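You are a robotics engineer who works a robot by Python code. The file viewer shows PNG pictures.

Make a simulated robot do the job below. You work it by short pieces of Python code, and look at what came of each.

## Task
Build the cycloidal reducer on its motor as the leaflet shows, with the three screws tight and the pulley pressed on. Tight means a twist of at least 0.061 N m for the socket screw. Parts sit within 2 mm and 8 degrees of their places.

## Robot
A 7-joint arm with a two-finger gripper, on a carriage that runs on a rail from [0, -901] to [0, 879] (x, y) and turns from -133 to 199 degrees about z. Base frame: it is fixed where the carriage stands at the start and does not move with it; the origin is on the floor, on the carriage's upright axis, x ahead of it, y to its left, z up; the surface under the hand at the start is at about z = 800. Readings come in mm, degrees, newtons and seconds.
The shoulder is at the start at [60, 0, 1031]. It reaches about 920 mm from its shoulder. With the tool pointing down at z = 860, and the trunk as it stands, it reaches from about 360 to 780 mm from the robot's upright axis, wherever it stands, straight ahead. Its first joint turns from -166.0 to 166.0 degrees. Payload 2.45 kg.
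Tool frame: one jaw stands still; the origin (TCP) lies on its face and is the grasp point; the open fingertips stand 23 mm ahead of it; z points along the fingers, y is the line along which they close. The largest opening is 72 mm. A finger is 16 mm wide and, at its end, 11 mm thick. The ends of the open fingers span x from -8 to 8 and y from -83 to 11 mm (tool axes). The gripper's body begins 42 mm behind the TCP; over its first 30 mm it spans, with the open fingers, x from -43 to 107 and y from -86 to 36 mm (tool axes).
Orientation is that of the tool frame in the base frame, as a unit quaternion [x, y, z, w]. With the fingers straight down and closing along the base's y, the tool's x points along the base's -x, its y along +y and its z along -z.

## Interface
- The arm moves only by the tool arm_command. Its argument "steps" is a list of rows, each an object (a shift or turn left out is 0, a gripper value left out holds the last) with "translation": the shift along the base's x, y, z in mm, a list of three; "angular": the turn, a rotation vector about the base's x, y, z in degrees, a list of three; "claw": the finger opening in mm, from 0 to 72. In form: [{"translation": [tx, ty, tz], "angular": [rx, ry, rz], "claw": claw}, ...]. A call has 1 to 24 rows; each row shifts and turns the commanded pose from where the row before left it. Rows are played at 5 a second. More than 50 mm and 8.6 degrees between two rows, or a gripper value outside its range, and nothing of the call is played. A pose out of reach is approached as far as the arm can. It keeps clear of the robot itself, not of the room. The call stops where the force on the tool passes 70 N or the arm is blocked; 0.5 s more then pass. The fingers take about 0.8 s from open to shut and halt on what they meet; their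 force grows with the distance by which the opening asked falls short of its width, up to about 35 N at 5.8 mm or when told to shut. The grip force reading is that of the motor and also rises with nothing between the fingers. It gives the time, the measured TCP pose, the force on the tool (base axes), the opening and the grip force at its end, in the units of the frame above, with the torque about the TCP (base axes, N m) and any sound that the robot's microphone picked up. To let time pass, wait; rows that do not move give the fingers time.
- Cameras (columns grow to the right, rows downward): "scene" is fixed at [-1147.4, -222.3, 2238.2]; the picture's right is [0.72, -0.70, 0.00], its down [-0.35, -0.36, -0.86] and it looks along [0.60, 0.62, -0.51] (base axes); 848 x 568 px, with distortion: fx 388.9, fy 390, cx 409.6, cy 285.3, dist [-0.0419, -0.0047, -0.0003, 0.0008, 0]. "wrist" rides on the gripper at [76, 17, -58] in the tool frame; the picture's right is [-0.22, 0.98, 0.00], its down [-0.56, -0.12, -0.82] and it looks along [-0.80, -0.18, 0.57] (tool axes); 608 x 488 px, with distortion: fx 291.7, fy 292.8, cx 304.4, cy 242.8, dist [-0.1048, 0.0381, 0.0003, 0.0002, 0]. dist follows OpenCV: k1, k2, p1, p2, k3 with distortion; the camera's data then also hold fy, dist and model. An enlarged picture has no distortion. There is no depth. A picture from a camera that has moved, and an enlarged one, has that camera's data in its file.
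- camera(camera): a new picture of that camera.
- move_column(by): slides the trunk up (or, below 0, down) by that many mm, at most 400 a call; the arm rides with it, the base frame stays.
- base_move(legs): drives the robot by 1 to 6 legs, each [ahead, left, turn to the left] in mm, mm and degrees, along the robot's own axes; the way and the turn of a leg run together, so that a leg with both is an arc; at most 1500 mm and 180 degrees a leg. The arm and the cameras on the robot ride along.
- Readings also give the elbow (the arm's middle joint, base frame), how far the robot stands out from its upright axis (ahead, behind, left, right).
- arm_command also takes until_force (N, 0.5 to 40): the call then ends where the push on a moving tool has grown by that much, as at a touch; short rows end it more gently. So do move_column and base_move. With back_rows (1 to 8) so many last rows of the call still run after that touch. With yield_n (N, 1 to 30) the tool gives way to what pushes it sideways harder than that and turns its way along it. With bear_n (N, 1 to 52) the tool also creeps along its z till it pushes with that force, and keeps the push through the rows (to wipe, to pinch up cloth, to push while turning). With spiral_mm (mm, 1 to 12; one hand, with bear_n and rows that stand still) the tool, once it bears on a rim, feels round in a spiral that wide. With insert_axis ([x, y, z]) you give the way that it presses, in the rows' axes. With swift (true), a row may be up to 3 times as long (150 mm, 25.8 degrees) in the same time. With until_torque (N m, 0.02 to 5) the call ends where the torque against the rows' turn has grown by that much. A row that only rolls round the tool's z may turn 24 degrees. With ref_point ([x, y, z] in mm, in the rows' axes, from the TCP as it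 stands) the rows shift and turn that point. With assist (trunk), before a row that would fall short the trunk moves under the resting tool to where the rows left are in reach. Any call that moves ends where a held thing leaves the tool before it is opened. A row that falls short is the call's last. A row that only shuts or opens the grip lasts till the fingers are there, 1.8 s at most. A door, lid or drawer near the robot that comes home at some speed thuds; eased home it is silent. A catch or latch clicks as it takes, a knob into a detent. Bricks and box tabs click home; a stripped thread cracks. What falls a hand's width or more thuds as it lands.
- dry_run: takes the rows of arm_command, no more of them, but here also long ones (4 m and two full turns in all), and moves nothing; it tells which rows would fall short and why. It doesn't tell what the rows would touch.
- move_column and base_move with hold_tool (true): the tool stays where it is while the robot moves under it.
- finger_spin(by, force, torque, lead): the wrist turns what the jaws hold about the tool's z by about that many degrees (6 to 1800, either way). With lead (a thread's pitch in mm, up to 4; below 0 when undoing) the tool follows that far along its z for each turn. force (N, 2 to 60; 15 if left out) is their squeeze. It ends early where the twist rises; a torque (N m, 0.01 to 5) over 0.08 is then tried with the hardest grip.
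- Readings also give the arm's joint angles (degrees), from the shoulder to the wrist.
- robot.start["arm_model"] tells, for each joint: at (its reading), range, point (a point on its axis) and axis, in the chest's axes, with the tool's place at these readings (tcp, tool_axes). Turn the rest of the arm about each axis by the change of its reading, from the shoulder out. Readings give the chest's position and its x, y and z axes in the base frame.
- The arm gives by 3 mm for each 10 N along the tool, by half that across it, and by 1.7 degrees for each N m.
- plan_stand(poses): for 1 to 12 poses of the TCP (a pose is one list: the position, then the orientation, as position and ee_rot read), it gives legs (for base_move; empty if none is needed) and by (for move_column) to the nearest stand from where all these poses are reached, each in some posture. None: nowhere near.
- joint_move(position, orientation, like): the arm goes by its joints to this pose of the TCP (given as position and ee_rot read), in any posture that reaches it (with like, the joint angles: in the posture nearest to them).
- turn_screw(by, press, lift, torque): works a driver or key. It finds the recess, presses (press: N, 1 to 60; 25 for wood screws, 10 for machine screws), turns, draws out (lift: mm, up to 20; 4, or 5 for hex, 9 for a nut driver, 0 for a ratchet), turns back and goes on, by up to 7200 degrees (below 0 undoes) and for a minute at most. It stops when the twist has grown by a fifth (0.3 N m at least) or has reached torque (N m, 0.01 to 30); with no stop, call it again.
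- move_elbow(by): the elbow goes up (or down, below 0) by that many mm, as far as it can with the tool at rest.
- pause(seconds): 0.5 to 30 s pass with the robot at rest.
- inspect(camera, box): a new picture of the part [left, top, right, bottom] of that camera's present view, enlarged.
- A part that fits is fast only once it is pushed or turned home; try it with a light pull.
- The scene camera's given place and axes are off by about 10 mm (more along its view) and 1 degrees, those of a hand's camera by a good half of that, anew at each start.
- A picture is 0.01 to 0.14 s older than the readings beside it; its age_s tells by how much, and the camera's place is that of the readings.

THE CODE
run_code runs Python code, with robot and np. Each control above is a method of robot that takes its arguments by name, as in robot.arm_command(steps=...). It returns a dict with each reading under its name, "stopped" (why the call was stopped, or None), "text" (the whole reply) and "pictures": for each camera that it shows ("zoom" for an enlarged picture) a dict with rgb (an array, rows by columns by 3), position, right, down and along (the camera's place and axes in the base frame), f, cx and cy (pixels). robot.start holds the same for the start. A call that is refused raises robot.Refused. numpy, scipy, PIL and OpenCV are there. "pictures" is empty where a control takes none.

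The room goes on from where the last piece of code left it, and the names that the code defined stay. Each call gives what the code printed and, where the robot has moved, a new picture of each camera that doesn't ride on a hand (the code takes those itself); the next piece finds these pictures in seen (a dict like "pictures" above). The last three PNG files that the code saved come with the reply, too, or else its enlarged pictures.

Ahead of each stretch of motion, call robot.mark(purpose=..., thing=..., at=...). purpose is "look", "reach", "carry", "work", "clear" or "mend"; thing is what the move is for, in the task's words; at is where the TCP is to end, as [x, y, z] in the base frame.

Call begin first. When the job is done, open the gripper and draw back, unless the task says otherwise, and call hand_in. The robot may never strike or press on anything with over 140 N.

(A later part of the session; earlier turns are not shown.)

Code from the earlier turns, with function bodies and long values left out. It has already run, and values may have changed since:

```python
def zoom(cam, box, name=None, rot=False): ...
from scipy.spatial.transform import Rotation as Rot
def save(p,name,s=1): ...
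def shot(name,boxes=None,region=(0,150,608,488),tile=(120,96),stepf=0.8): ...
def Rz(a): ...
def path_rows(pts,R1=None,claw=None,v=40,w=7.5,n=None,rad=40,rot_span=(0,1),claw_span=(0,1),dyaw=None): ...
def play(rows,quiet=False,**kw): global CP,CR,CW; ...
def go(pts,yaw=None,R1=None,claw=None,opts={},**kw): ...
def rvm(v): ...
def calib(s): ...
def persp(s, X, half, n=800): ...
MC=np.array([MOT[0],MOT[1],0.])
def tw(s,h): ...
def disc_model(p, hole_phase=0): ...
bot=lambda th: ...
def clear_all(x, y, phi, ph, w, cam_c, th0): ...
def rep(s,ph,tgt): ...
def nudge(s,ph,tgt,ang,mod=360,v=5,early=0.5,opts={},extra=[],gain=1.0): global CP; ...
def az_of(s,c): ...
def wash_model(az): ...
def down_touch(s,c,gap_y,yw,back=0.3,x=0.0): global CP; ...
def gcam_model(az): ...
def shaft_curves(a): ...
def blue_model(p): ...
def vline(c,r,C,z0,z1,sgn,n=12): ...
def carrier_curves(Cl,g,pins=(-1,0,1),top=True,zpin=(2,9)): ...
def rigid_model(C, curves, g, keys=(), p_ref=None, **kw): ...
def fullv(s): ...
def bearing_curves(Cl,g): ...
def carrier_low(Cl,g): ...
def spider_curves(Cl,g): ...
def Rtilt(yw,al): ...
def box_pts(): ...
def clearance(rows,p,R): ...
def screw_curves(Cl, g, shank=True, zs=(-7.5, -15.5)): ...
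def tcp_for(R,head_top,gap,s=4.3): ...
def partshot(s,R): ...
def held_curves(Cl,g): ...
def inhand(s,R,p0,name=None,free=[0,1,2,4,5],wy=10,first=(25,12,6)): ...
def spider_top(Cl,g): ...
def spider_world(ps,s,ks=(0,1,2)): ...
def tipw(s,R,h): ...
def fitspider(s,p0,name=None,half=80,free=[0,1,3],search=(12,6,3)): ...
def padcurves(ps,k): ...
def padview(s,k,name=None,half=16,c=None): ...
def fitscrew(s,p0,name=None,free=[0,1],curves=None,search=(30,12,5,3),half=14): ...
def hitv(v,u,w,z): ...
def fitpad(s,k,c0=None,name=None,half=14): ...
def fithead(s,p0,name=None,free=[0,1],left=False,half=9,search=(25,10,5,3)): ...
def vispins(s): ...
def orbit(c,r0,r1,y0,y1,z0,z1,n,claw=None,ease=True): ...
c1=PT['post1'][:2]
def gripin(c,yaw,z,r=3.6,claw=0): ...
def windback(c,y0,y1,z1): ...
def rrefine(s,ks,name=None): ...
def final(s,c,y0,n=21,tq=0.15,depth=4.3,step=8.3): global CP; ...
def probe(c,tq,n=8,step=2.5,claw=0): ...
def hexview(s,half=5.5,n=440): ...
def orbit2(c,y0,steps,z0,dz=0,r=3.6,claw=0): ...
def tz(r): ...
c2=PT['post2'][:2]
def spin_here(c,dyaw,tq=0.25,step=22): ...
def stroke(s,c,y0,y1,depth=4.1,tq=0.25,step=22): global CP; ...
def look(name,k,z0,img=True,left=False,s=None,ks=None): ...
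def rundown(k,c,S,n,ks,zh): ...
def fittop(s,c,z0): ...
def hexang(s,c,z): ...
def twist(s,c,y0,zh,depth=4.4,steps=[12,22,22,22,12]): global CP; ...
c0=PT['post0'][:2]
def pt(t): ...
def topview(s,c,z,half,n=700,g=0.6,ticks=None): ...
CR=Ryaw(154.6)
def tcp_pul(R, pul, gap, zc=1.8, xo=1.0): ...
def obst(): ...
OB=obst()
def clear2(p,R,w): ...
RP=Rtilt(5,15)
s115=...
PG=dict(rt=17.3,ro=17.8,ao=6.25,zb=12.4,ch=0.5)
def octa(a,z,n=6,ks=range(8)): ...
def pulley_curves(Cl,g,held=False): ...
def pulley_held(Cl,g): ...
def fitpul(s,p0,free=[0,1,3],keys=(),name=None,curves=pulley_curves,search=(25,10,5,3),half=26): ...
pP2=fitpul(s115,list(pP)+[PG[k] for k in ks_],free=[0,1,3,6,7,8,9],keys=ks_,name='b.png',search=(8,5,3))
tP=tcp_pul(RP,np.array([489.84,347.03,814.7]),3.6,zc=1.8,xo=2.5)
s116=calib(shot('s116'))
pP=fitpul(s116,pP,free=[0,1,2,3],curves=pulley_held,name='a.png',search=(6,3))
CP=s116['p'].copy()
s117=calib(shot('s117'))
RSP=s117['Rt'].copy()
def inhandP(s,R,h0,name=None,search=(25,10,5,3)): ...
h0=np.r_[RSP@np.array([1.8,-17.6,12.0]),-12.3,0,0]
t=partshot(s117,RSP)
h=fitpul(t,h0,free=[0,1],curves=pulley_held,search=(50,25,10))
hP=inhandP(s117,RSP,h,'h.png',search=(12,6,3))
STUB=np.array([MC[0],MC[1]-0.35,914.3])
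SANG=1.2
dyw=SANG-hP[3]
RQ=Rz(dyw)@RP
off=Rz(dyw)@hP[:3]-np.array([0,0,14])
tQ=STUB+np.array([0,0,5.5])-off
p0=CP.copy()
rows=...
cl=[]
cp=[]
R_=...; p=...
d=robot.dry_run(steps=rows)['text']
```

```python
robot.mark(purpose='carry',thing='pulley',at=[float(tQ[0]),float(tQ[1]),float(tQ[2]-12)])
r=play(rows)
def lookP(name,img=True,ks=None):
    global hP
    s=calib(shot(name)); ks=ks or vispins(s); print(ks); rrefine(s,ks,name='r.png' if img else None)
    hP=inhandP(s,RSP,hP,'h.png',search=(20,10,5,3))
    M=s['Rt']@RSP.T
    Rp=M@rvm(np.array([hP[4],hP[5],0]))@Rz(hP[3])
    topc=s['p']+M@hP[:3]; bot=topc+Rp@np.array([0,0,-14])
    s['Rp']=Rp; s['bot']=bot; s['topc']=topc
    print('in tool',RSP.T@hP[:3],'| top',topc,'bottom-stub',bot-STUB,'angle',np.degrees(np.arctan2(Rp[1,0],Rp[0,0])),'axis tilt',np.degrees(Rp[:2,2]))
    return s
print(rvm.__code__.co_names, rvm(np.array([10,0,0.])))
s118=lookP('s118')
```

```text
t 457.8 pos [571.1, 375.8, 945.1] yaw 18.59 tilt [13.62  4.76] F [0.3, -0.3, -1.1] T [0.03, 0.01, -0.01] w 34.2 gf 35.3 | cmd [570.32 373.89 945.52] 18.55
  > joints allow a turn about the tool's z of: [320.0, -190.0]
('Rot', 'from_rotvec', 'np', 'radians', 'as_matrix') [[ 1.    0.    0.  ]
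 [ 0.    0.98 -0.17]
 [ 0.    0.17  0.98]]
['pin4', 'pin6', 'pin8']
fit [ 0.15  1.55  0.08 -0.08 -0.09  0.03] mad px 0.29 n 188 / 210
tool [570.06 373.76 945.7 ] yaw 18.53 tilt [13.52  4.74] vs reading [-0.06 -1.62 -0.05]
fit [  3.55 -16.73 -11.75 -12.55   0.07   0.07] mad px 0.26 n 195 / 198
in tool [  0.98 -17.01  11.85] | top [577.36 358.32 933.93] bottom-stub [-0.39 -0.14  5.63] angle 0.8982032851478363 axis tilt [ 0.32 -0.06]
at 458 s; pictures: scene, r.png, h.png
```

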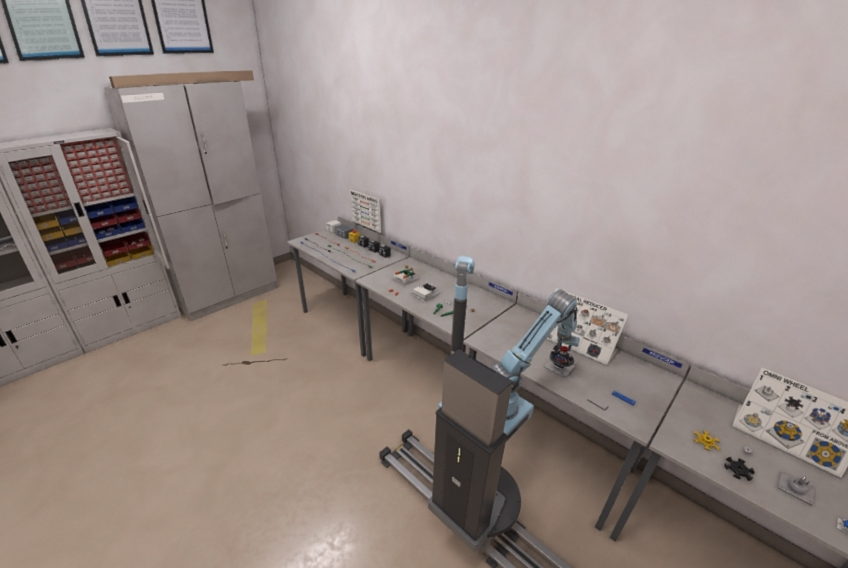

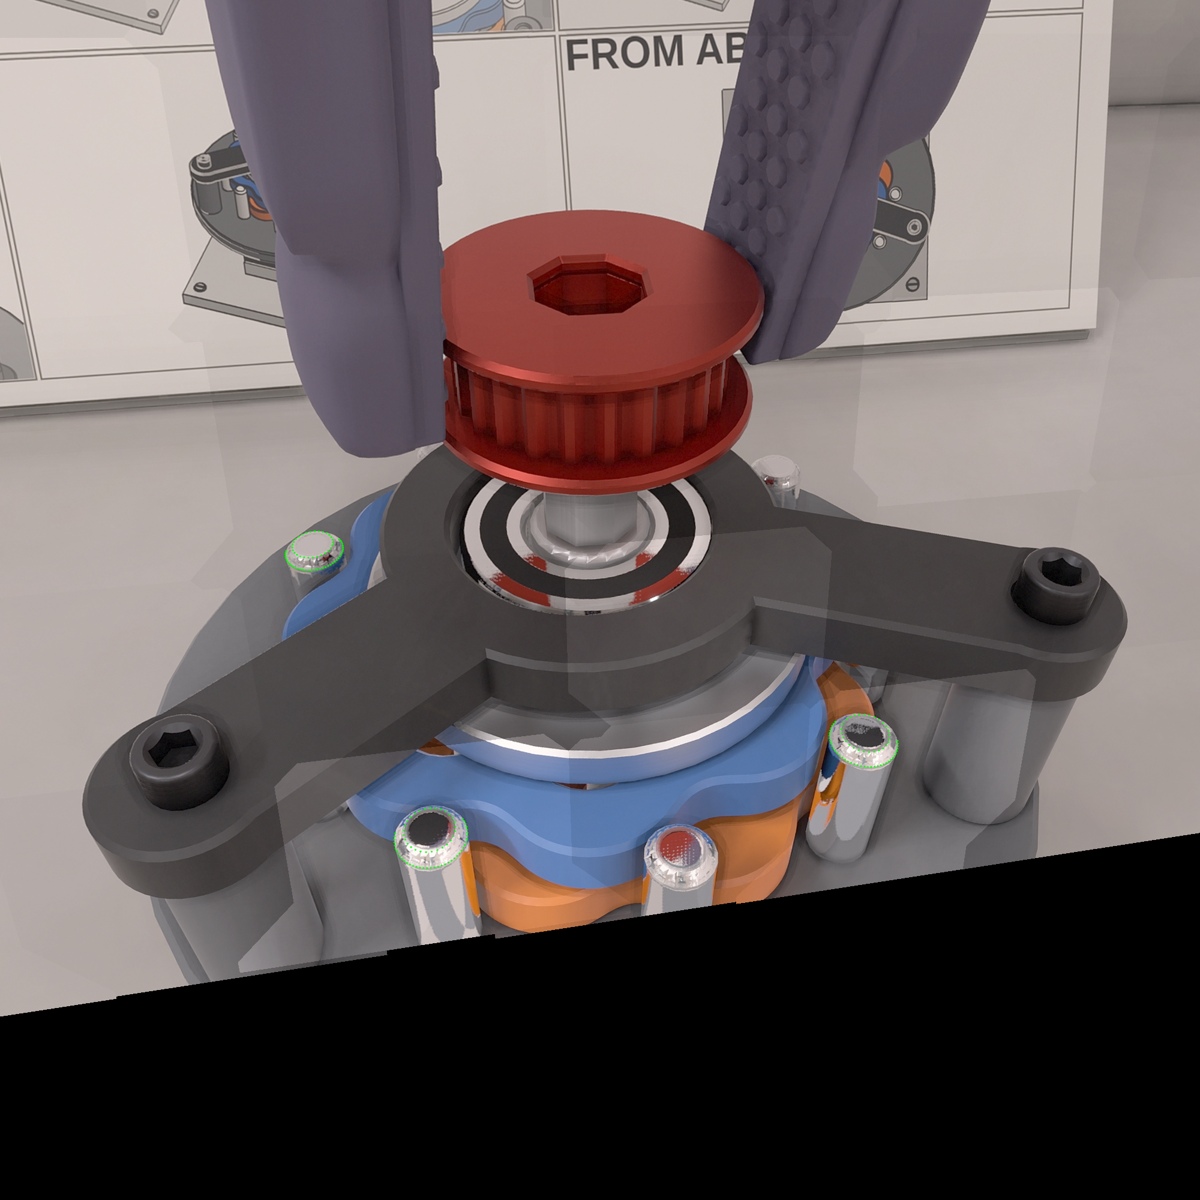

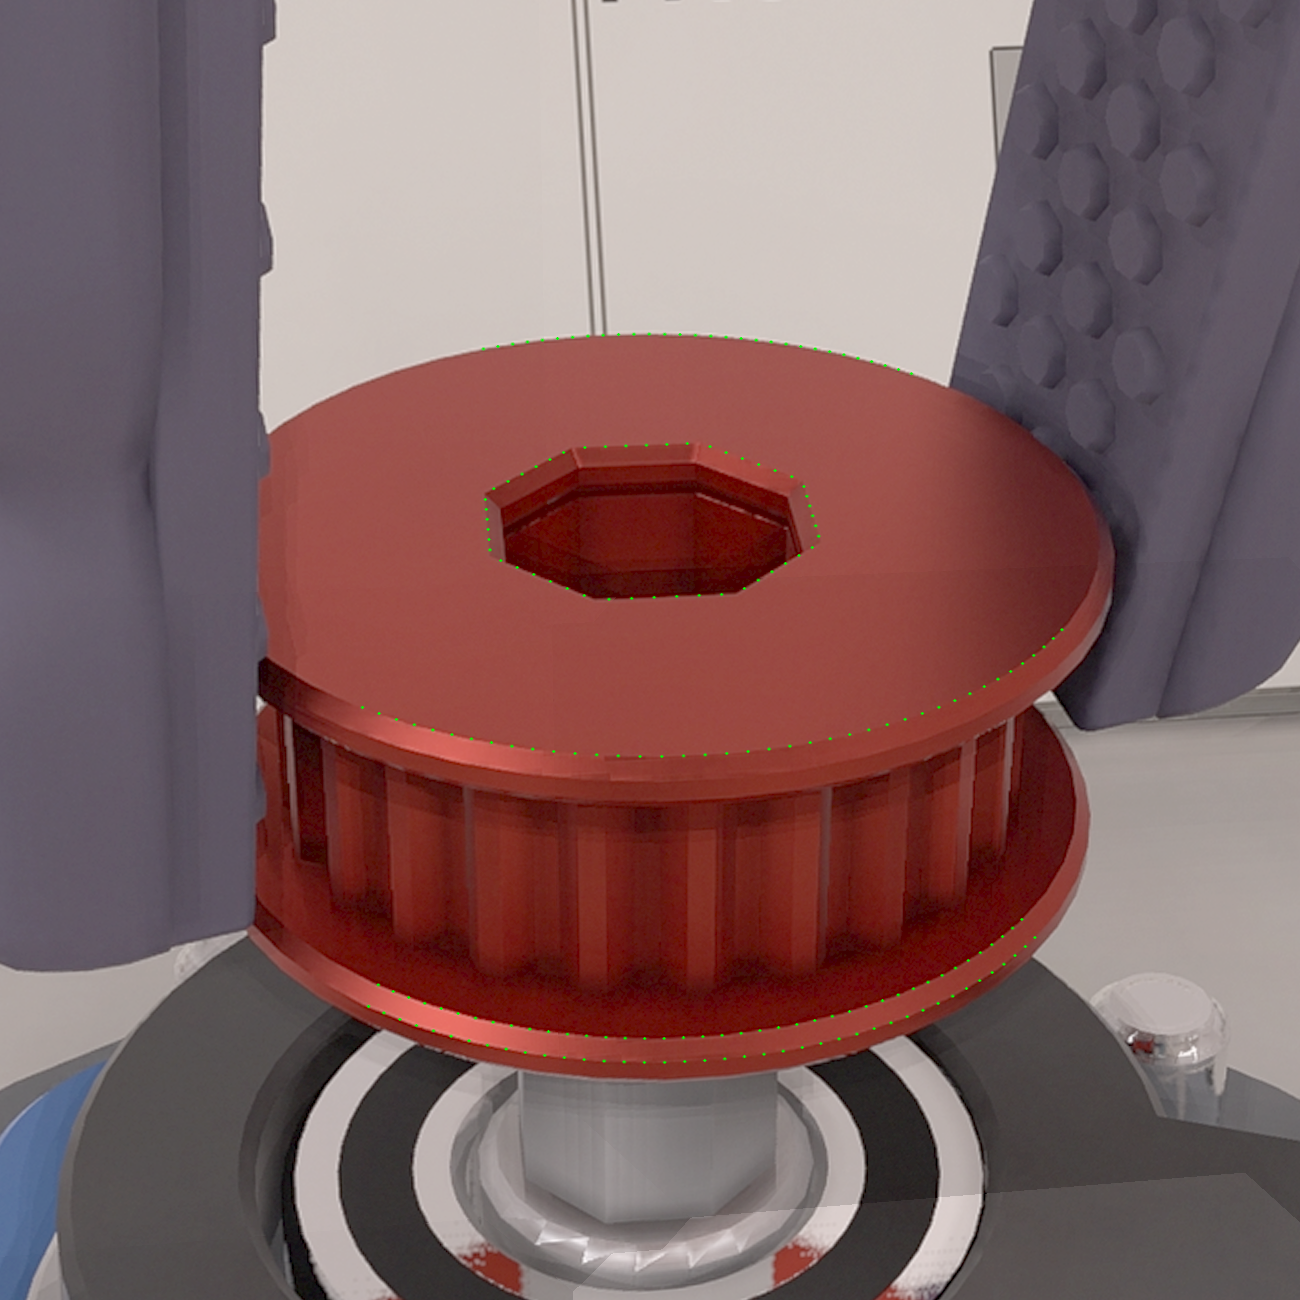

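```python
CP=s118['p'].copy()
r=go([CP+np.array([0.35,0.15,-3]),CP+np.array([0.35,0.15,-19])],v=2.0,opts=dict(until_force=8))
s119=lookP('s119',ks=['pin4','pin6','pin7','pin8'])
```

```text
t 460.4 pos [570.3, 374.2, 927.1] yaw 18.57 tilt [13.75  4.66] F [1.9, 2.1, 5.0] T [0.0, -0.06, -0.01] w 34.2 gf 34.9 | cmd [570.41 373.91 926.71] 18.55
  > joints allow a turn about the tool's z of: [290.0, -190.0]
  > heard: snap
['pin4', 'pin6', 'pin7', 'pin8']
fit [-0.37 -0.32  0.02 -0.11 -0.03 -0.12] mad px 0.28 n 242 / 280
tool [570.21 373.86 928.26] yaw 18.64 tilt [13.75  4.71] vs reading [0.36 0.23 0.02]
fit [  3.55 -16.72 -11.74 -12.61   0.06  -0.12] mad px 0.41 n 195 / 198
in tool [  0.98 -16.99  11.85] | top [577.58 358.43 916.53] bottom-stub [ -0.06  -0.03 -11.77] angle 0.9515844377955677 axis tilt [-0.11 -0.03]
at 460 s; pictures: scene, r.png, h.png
```

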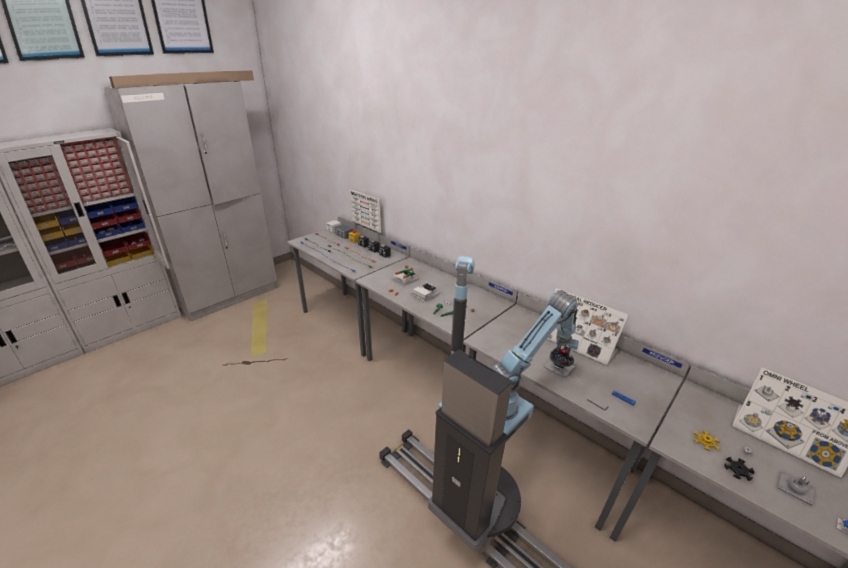

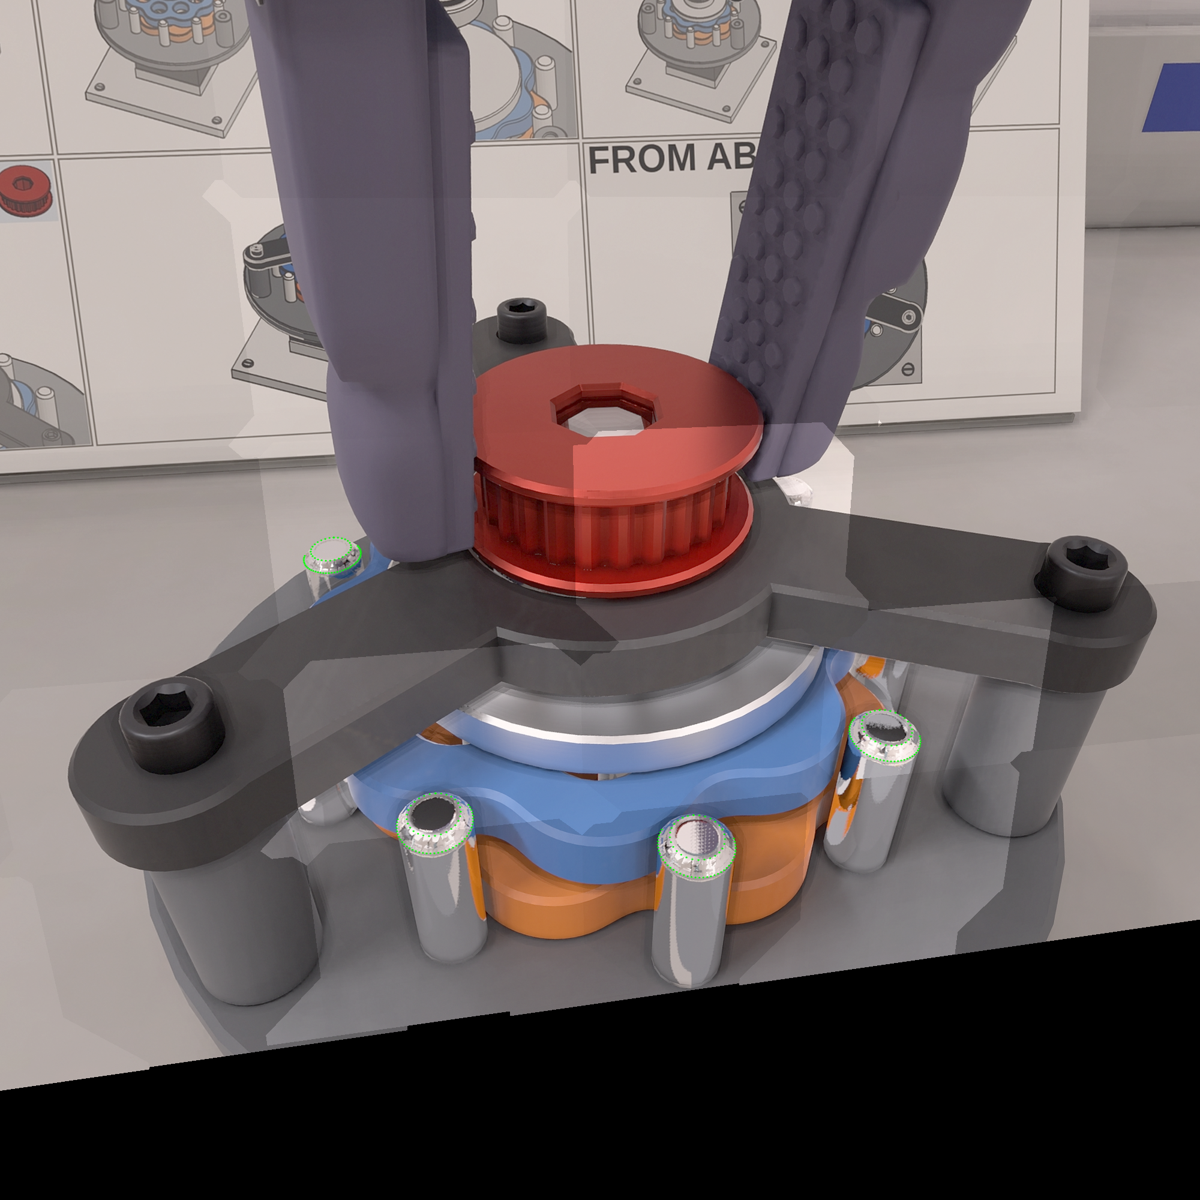

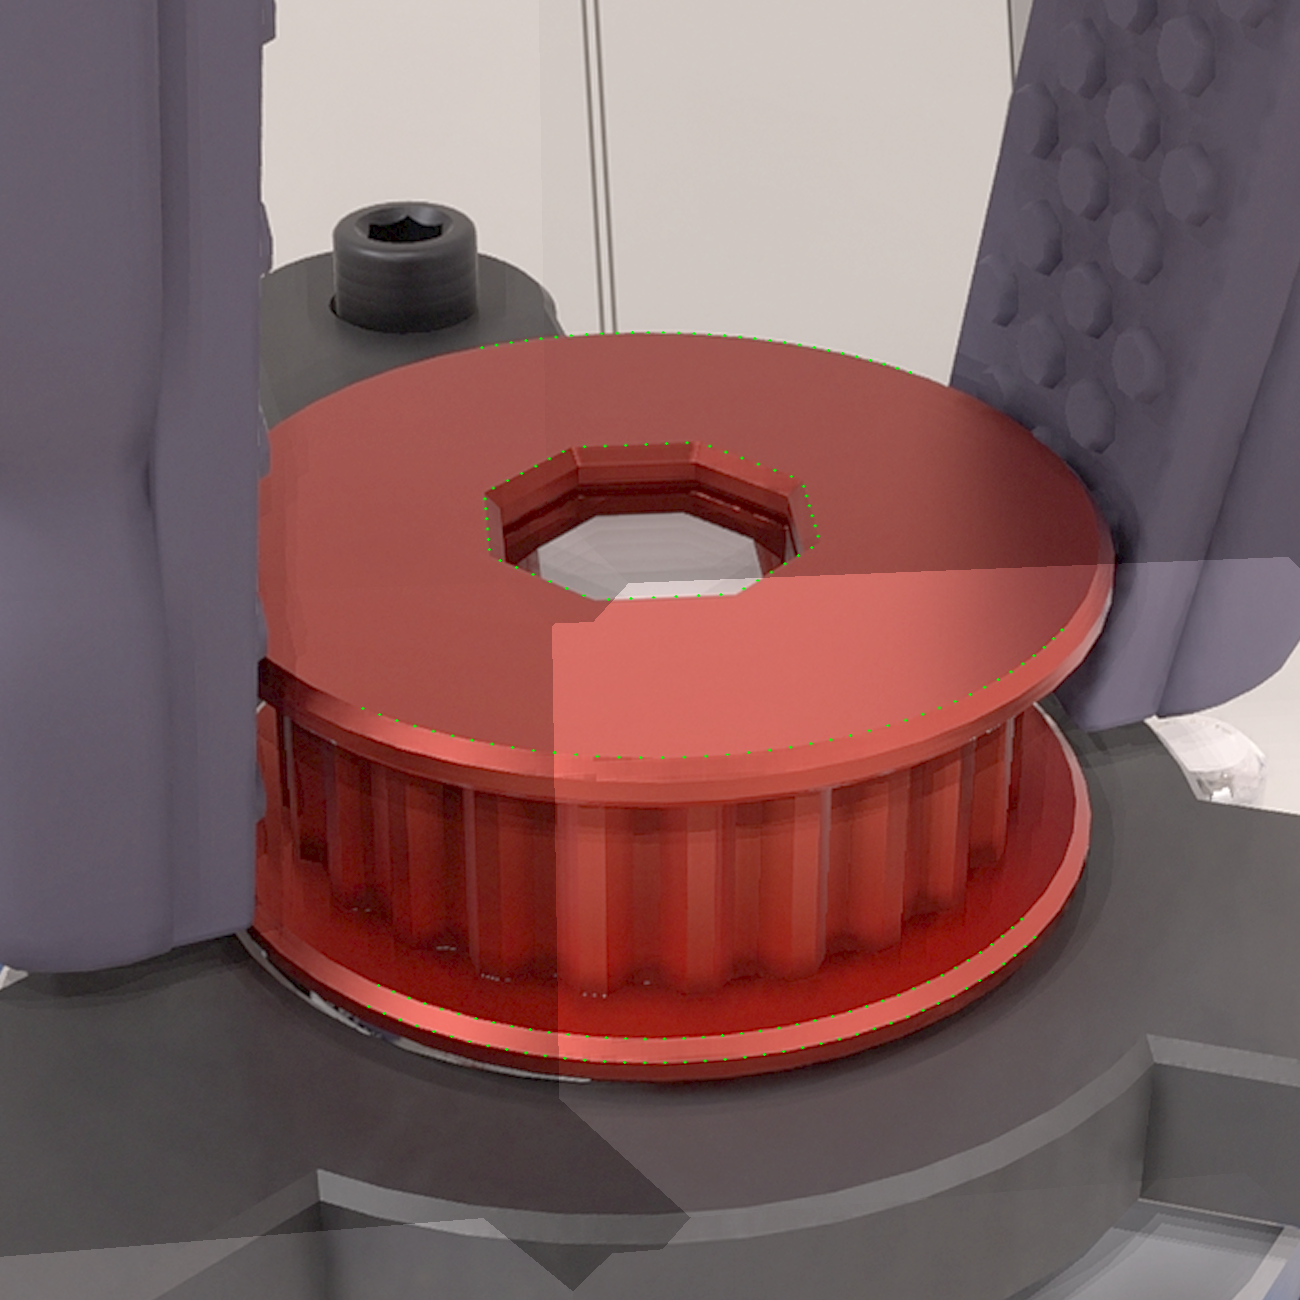

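```python
robot.mark(purpose='work',thing='pulley',at=[570.2,373.9,928.0])
r=play([dict(translation=[0,0,-1.0])]*5,until_force=10)
s120=lookP('s120',img=False,ks=['pin4','pin6','pin7','pin8'])
```

```text
t 462.0 pos [570.2, 374.3, 927.0] yaw 18.68 tilt [13.99  4.61] F [-0.9, 0.2, -0.2] T [0.0, 0.02, 0.01] w 34.2 gf 35.4 | cmd [570.2 374.3 927. ] 18.55
STOPPED: stopped in row 5: the force on the tool changed by as much as was asked; the commanded pose now lies on the row's line, as far along as the tool got
  > joints allow a turn about the tool's z of: [290.0, -190.0]
  > stopped in row 5: the force on the tool changed by as much as was asked; the commanded pose now lies on the row's line, as far along as the tool got
['pin4', 'pin6', 'pin7', 'pin8']
fit [-0.31 -0.15 -1.2  -0.02 -0.02 -0.  ] mad px 0.32 n 243 / 280
tool [570.1  373.92 928.13] yaw 18.63 tilt [13.95  4.56] vs reading [0.32 0.13 1.21]
fit [  3.6  -16.74 -11.69 -12.66   0.29   0.07] mad px 0.28 n 198 / 198
in tool [  0.92 -17.02  11.8 ] | top [577.56 358.45 916.53] bottom-stub [ -0.09  -0.   -11.77] angle 0.8973845217760339 axis tilt [-0.07 -0.06]
at 462 s; pictures: scene, h.png
```

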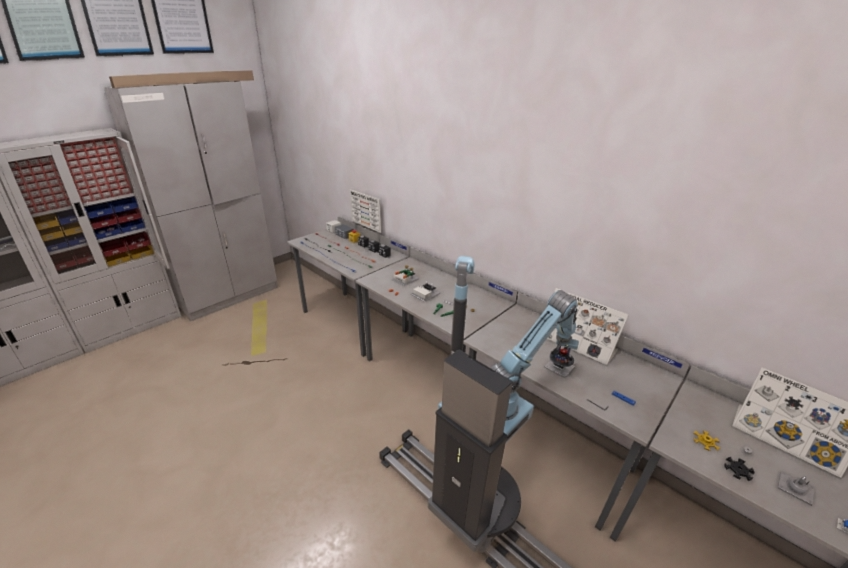

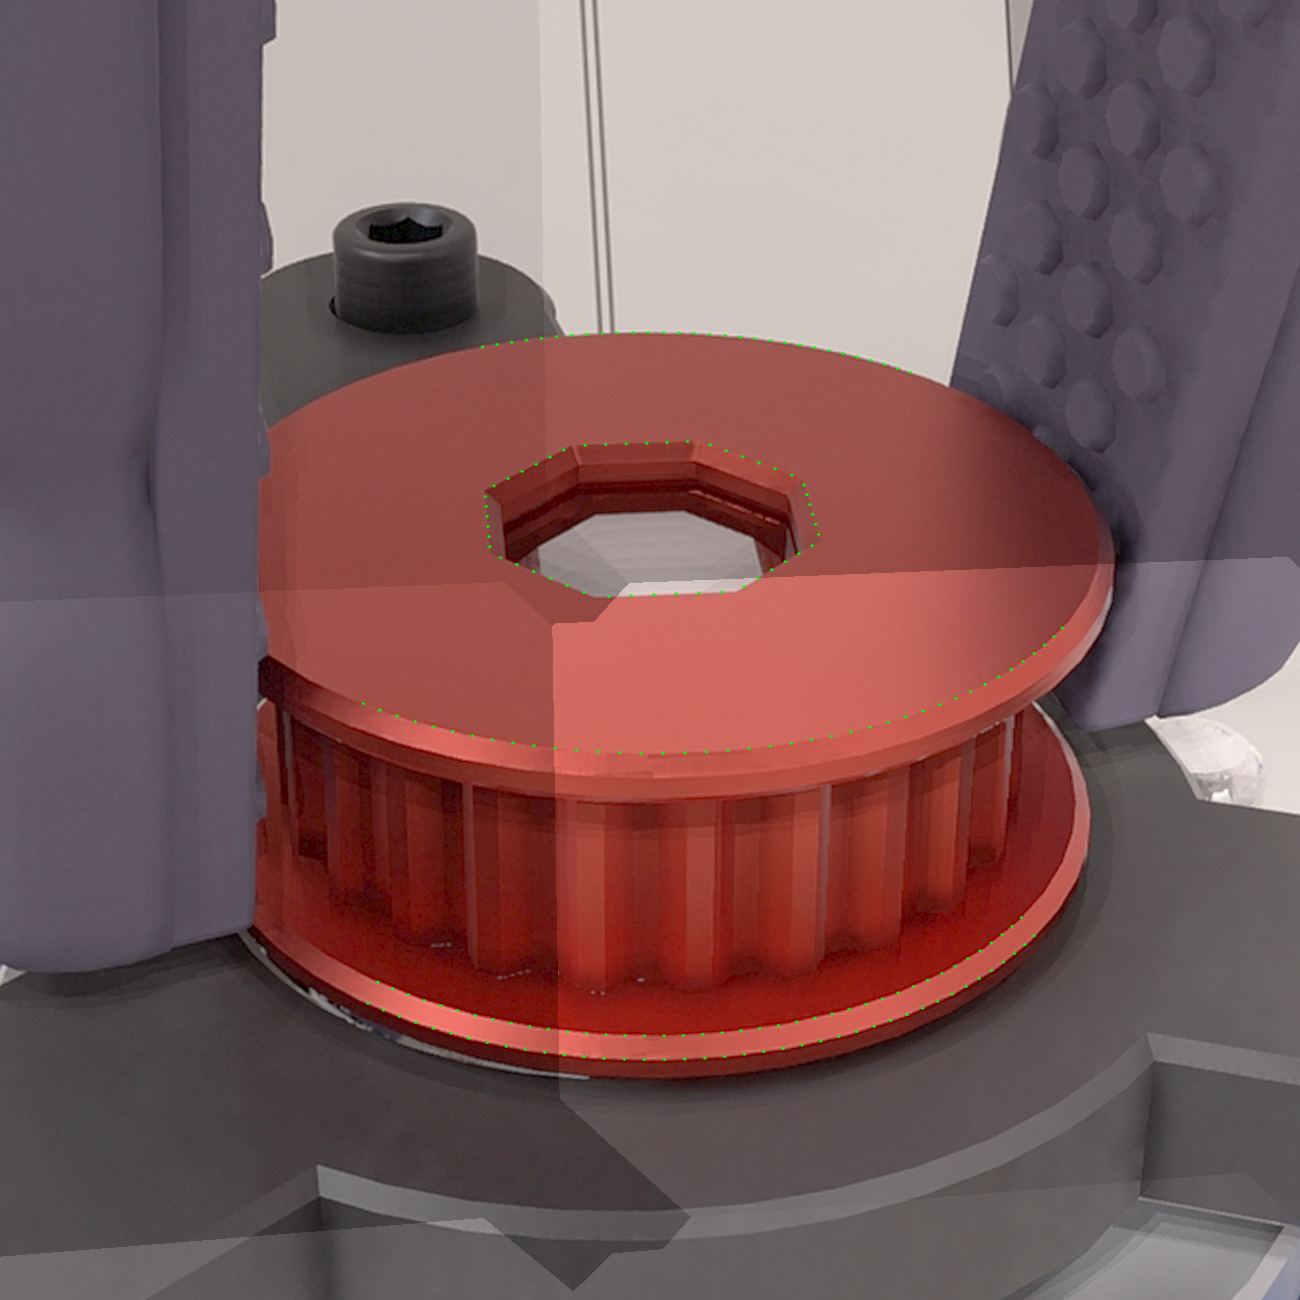

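```python
r=play([dict(translation=[0,0,0.7])]*6,until_force=2.5)
s121=lookP('s121',img=False,ks=['pin4','pin6','pin7','pin8'])
```

```text
t 463.8 pos [570.2, 374.3, 929.0] yaw 18.49 tilt [13.61  4.86] F [0.2, 0.4, -1.6] T [0.02, 0.0, 0.05] w 34.2 gf 34.7 | cmd [570.2 374.3 929. ] 18.55
STOPPED: stopped in row 6: the force on the tool changed by as much as was asked; the commanded pose now lies on the row's line, as far along as the tool got
  > joints allow a turn about the tool's z of: [290.0, -190.0]
  > stopped in row 6: the force on the tool changed by as much as was asked; the commanded pose now lies on the row's line, as far along as the tool got
['pin4', 'pin6', 'pin7', 'pin8']
fit [-0.69  0.99  0.02 -0.17 -0.05 -0.08] mad px 0.30 n 238 / 280
tool [570.17 373.76 929.26] yaw 18.64 tilt [13.56  4.95] vs reading [ 0.7  -1.12  0.03]
fit [  3.6  -16.74 -11.69 -12.6    0.29   0.05] mad px 0.29 n 197 / 198
in tool [  0.92 -17.02  11.81] | top [577.56 358.38 917.5 ] bottom-stub [ -0.19   0.03 -10.8 ] angle 0.9628510611490491 axis tilt [ 0.3  -0.47]
at 464 s; pictures: scene, h.png
```

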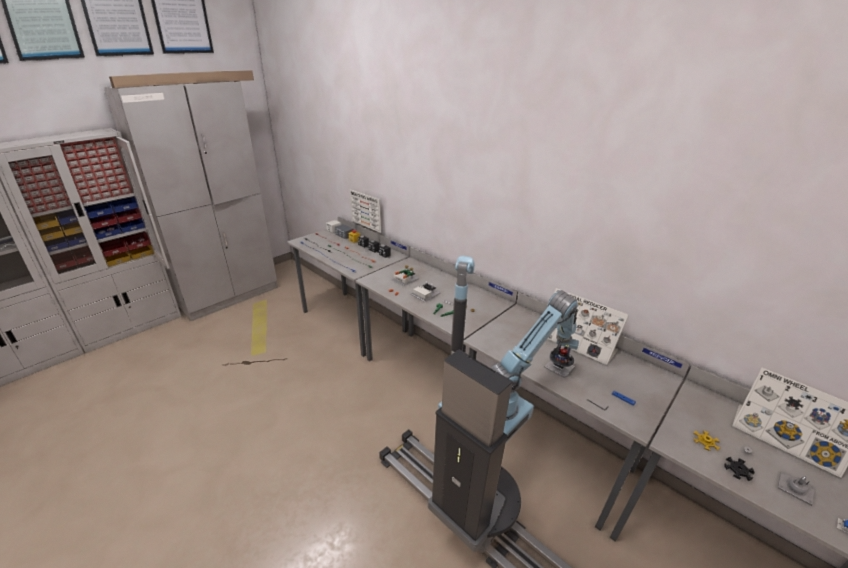

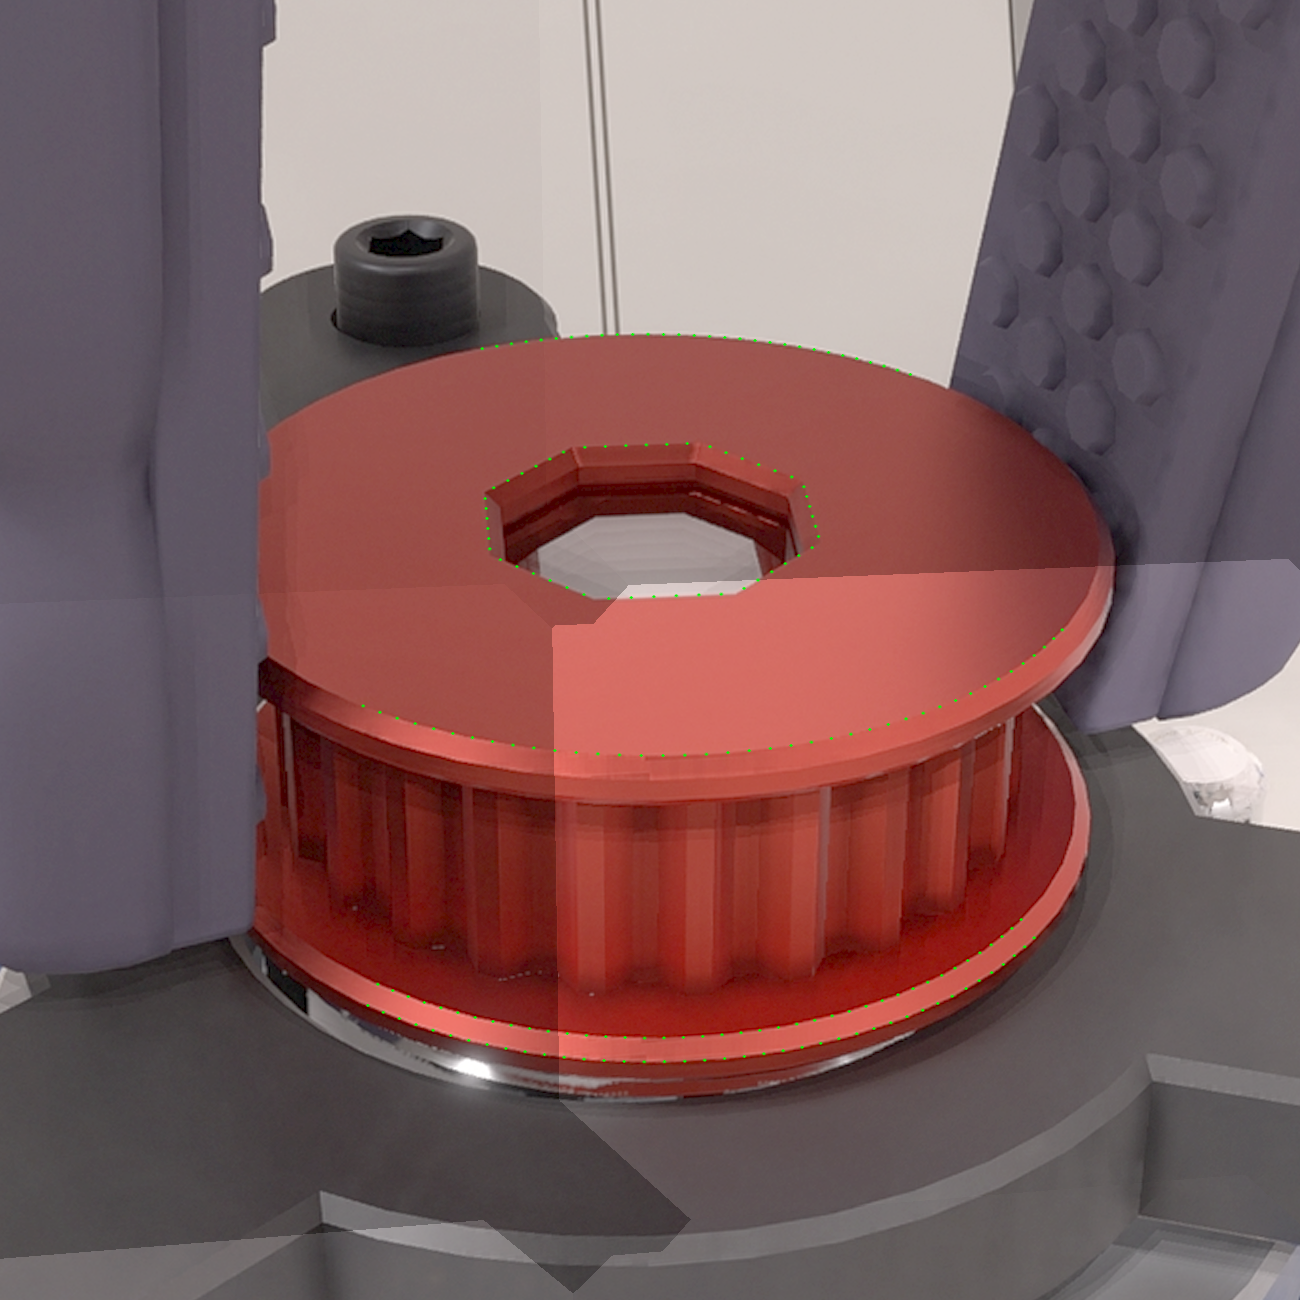

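```python
r=play([dict(translation=[0,0,-0.8])]*4,until_force=4)
print(r['contact_force'])
robot.mark(purpose='clear',thing='pulley',at=[500,376,1010])
yt=CR[:,1]
up=max(0,r['contact_force'][2])/3.0
r=play([dict(translation=[0,0,float(up)],claw=46),dict(translation=[float(x) for x in yt*2.5],claw=46),dict(translation=[float(x) for x in yt*1.0+np.array([0,0,4])],claw=50),dict(translation=[-1,0,12],claw=56),dict(translation=[-4,0,14],claw=64),dict(translation=[-6,0,6],claw=72)])
s122=calib(shot('s122'))
ks=vispins(s122);print(ks);rrefine(s122,ks,name='r.png')
pF=fitpul(s122,[577.6,358.45,916.5,1.0,0,0],free=[0,1,2,3,4,5],curves=pulley_held,name='a.png',search=(15,8,3))
```

```text
t 464.8 pos [570.6, 374.1, 928.7] yaw 18.58 tilt [13.73  4.78] F [-0.6, 0.0, 1.1] T [-0.06, -0.03, 0.01] w 34.2 gf 34.9 | cmd [570.2 374.3 925.8] 18.55
  > joints allow a turn about the tool's z of: [290.0, -190.0]
[-0.6, 0.0, 1.1]
t 466.6 pos [558.3, 377.2, 962.5] yaw 18.58 tilt [13.73  4.78] F [-0.2, -1.0, 0.4] T [0.0, -0.02, 0.05] w 72.2 gf 0.2 | cmd [558.09 377.62 962.17] 18.55
  > joints allow a turn about the tool's z of: [330.0, -190.0]
['pin4', 'pin6', 'pin7', 'pin8']
fit [-0.49  0.37  0.26 -0.09 -0.08  0.01] mad px 0.33 n 250 / 280
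tool [558.16 376.77 962.91] yaw 18.56 tilt [13.65  4.8 ] vs reading [ 0.61 -0.47 -0.21]
fit [577.64 358.39 916.57   0.75   0.2    0.02] mad px 0.47 n 195 / 198
at 467 s; pictures: scene, r.png, a.png
```

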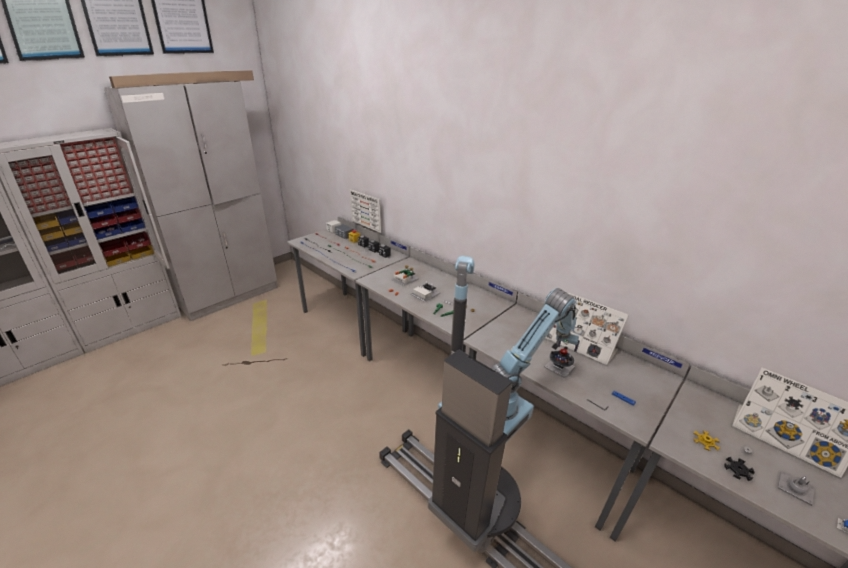

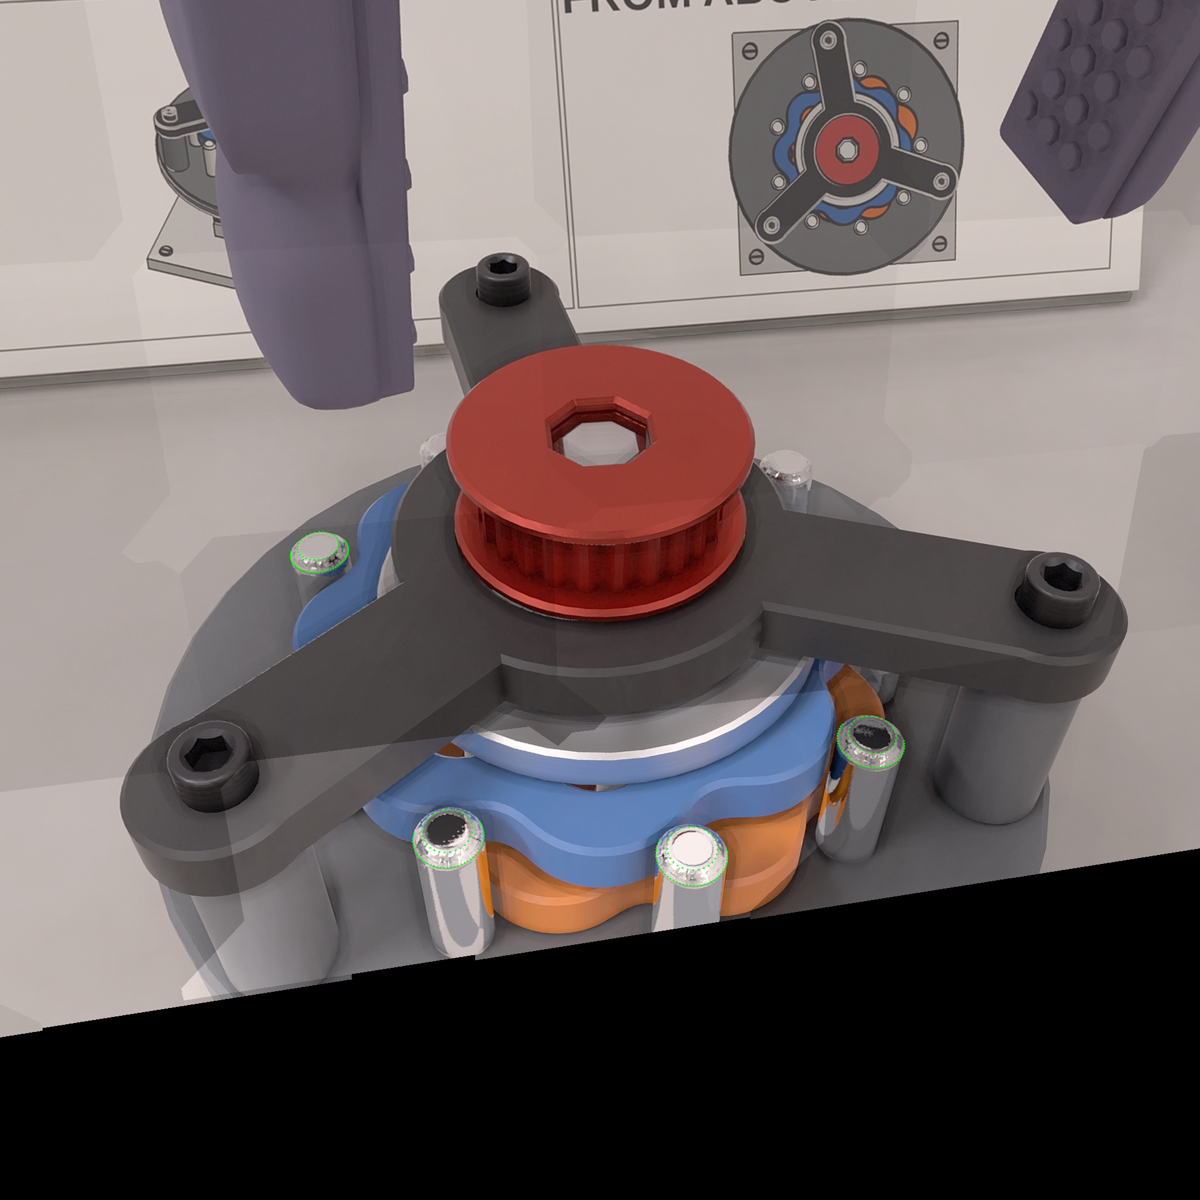

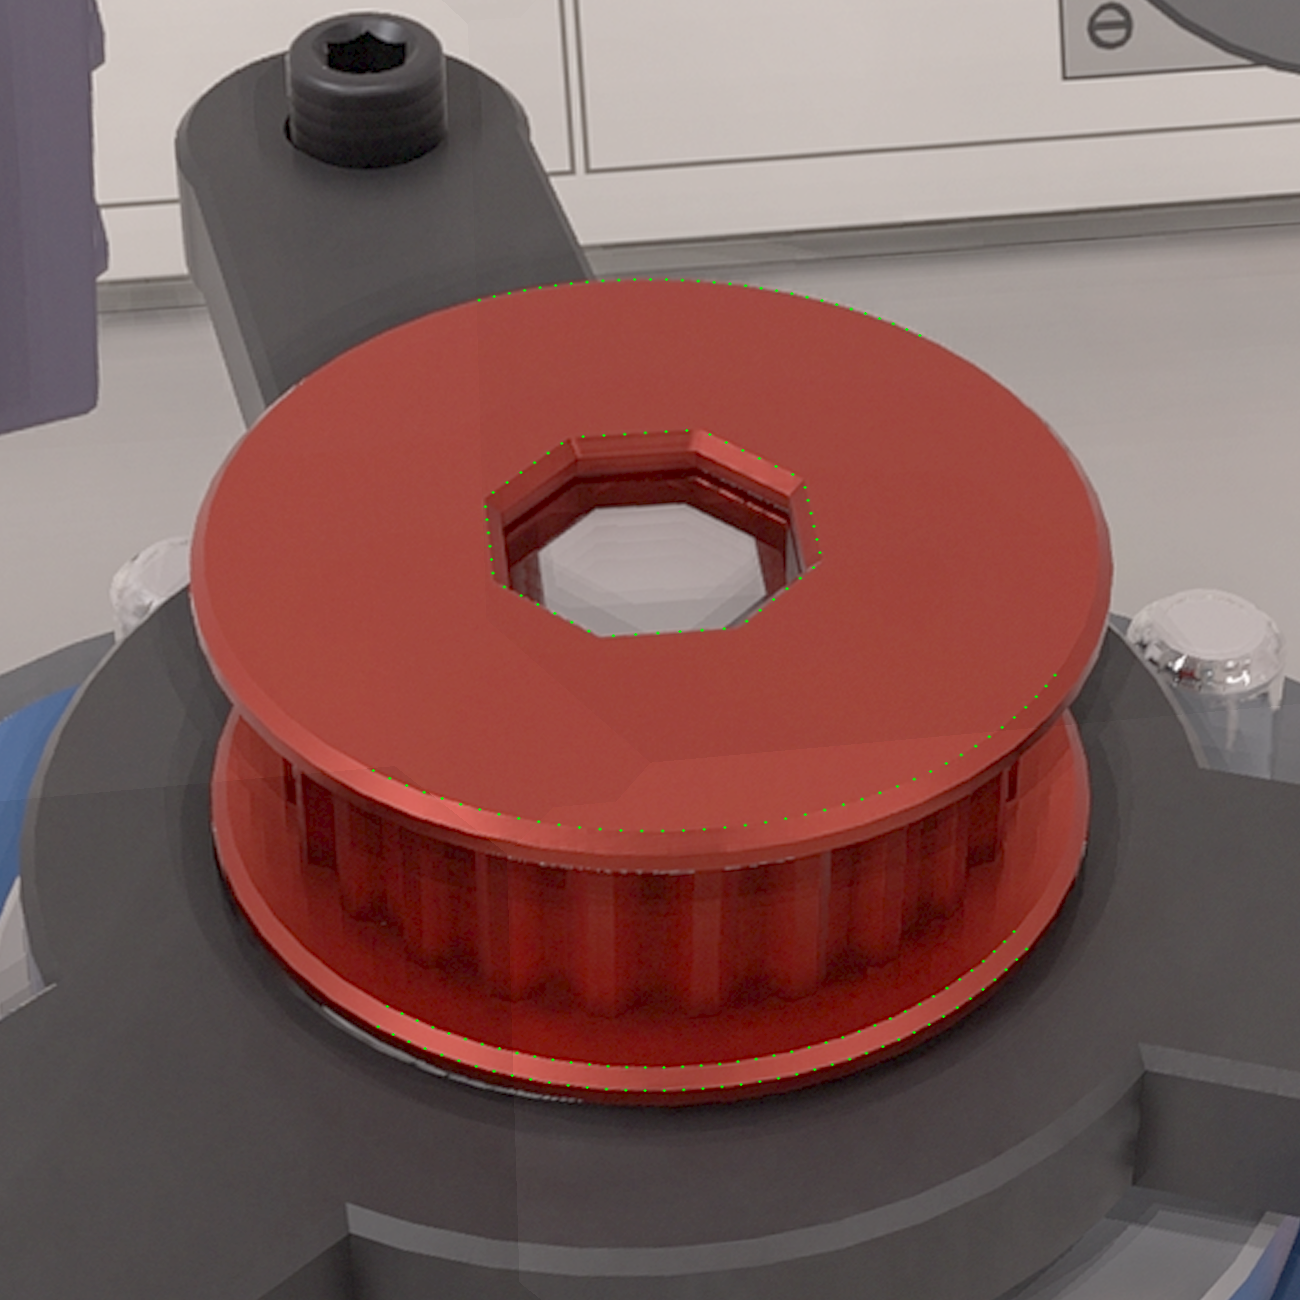

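```python
for nm,c in (('A',c0),('B',c1),('C',c2)):
    print(nm,round(fittop(s122,c,906.9)[0],2),hexang(s122,c,906.9))
r=go([CP+np.array([-20,0,25]),np.array([480,378,1040])],claw=72,v=25,rad=20)
zoom('scene',[535,325,605,395],'a.png')
zoom('scene',[480,290,680,440],'b.png')
s123=calib(shot('s123'))
save(persp(s123,np.array([578,359,880]),100,1100),'c.png')
```

```text
A 906.8 (np.float64(37.0), 2.48)
B 906.86 (np.float64(51.5), 1.81)
C 907.08 (np.float64(32.5), 2.48)
t 468.5 pos [479.5, 378.6, 1038.8] yaw 18.58 tilt [13.73  4.78] F [0.9, 0.4, -1.2] T [-0.01, -0.03, 0.02] w 72.2 gf 0.1 | cmd [ 480.  378. 1040.] 18.55
  > joints allow a turn about the tool's z of: [340.0, -180.0]
at 468 s; pictures: scene, a.png, b.png, c.png
```

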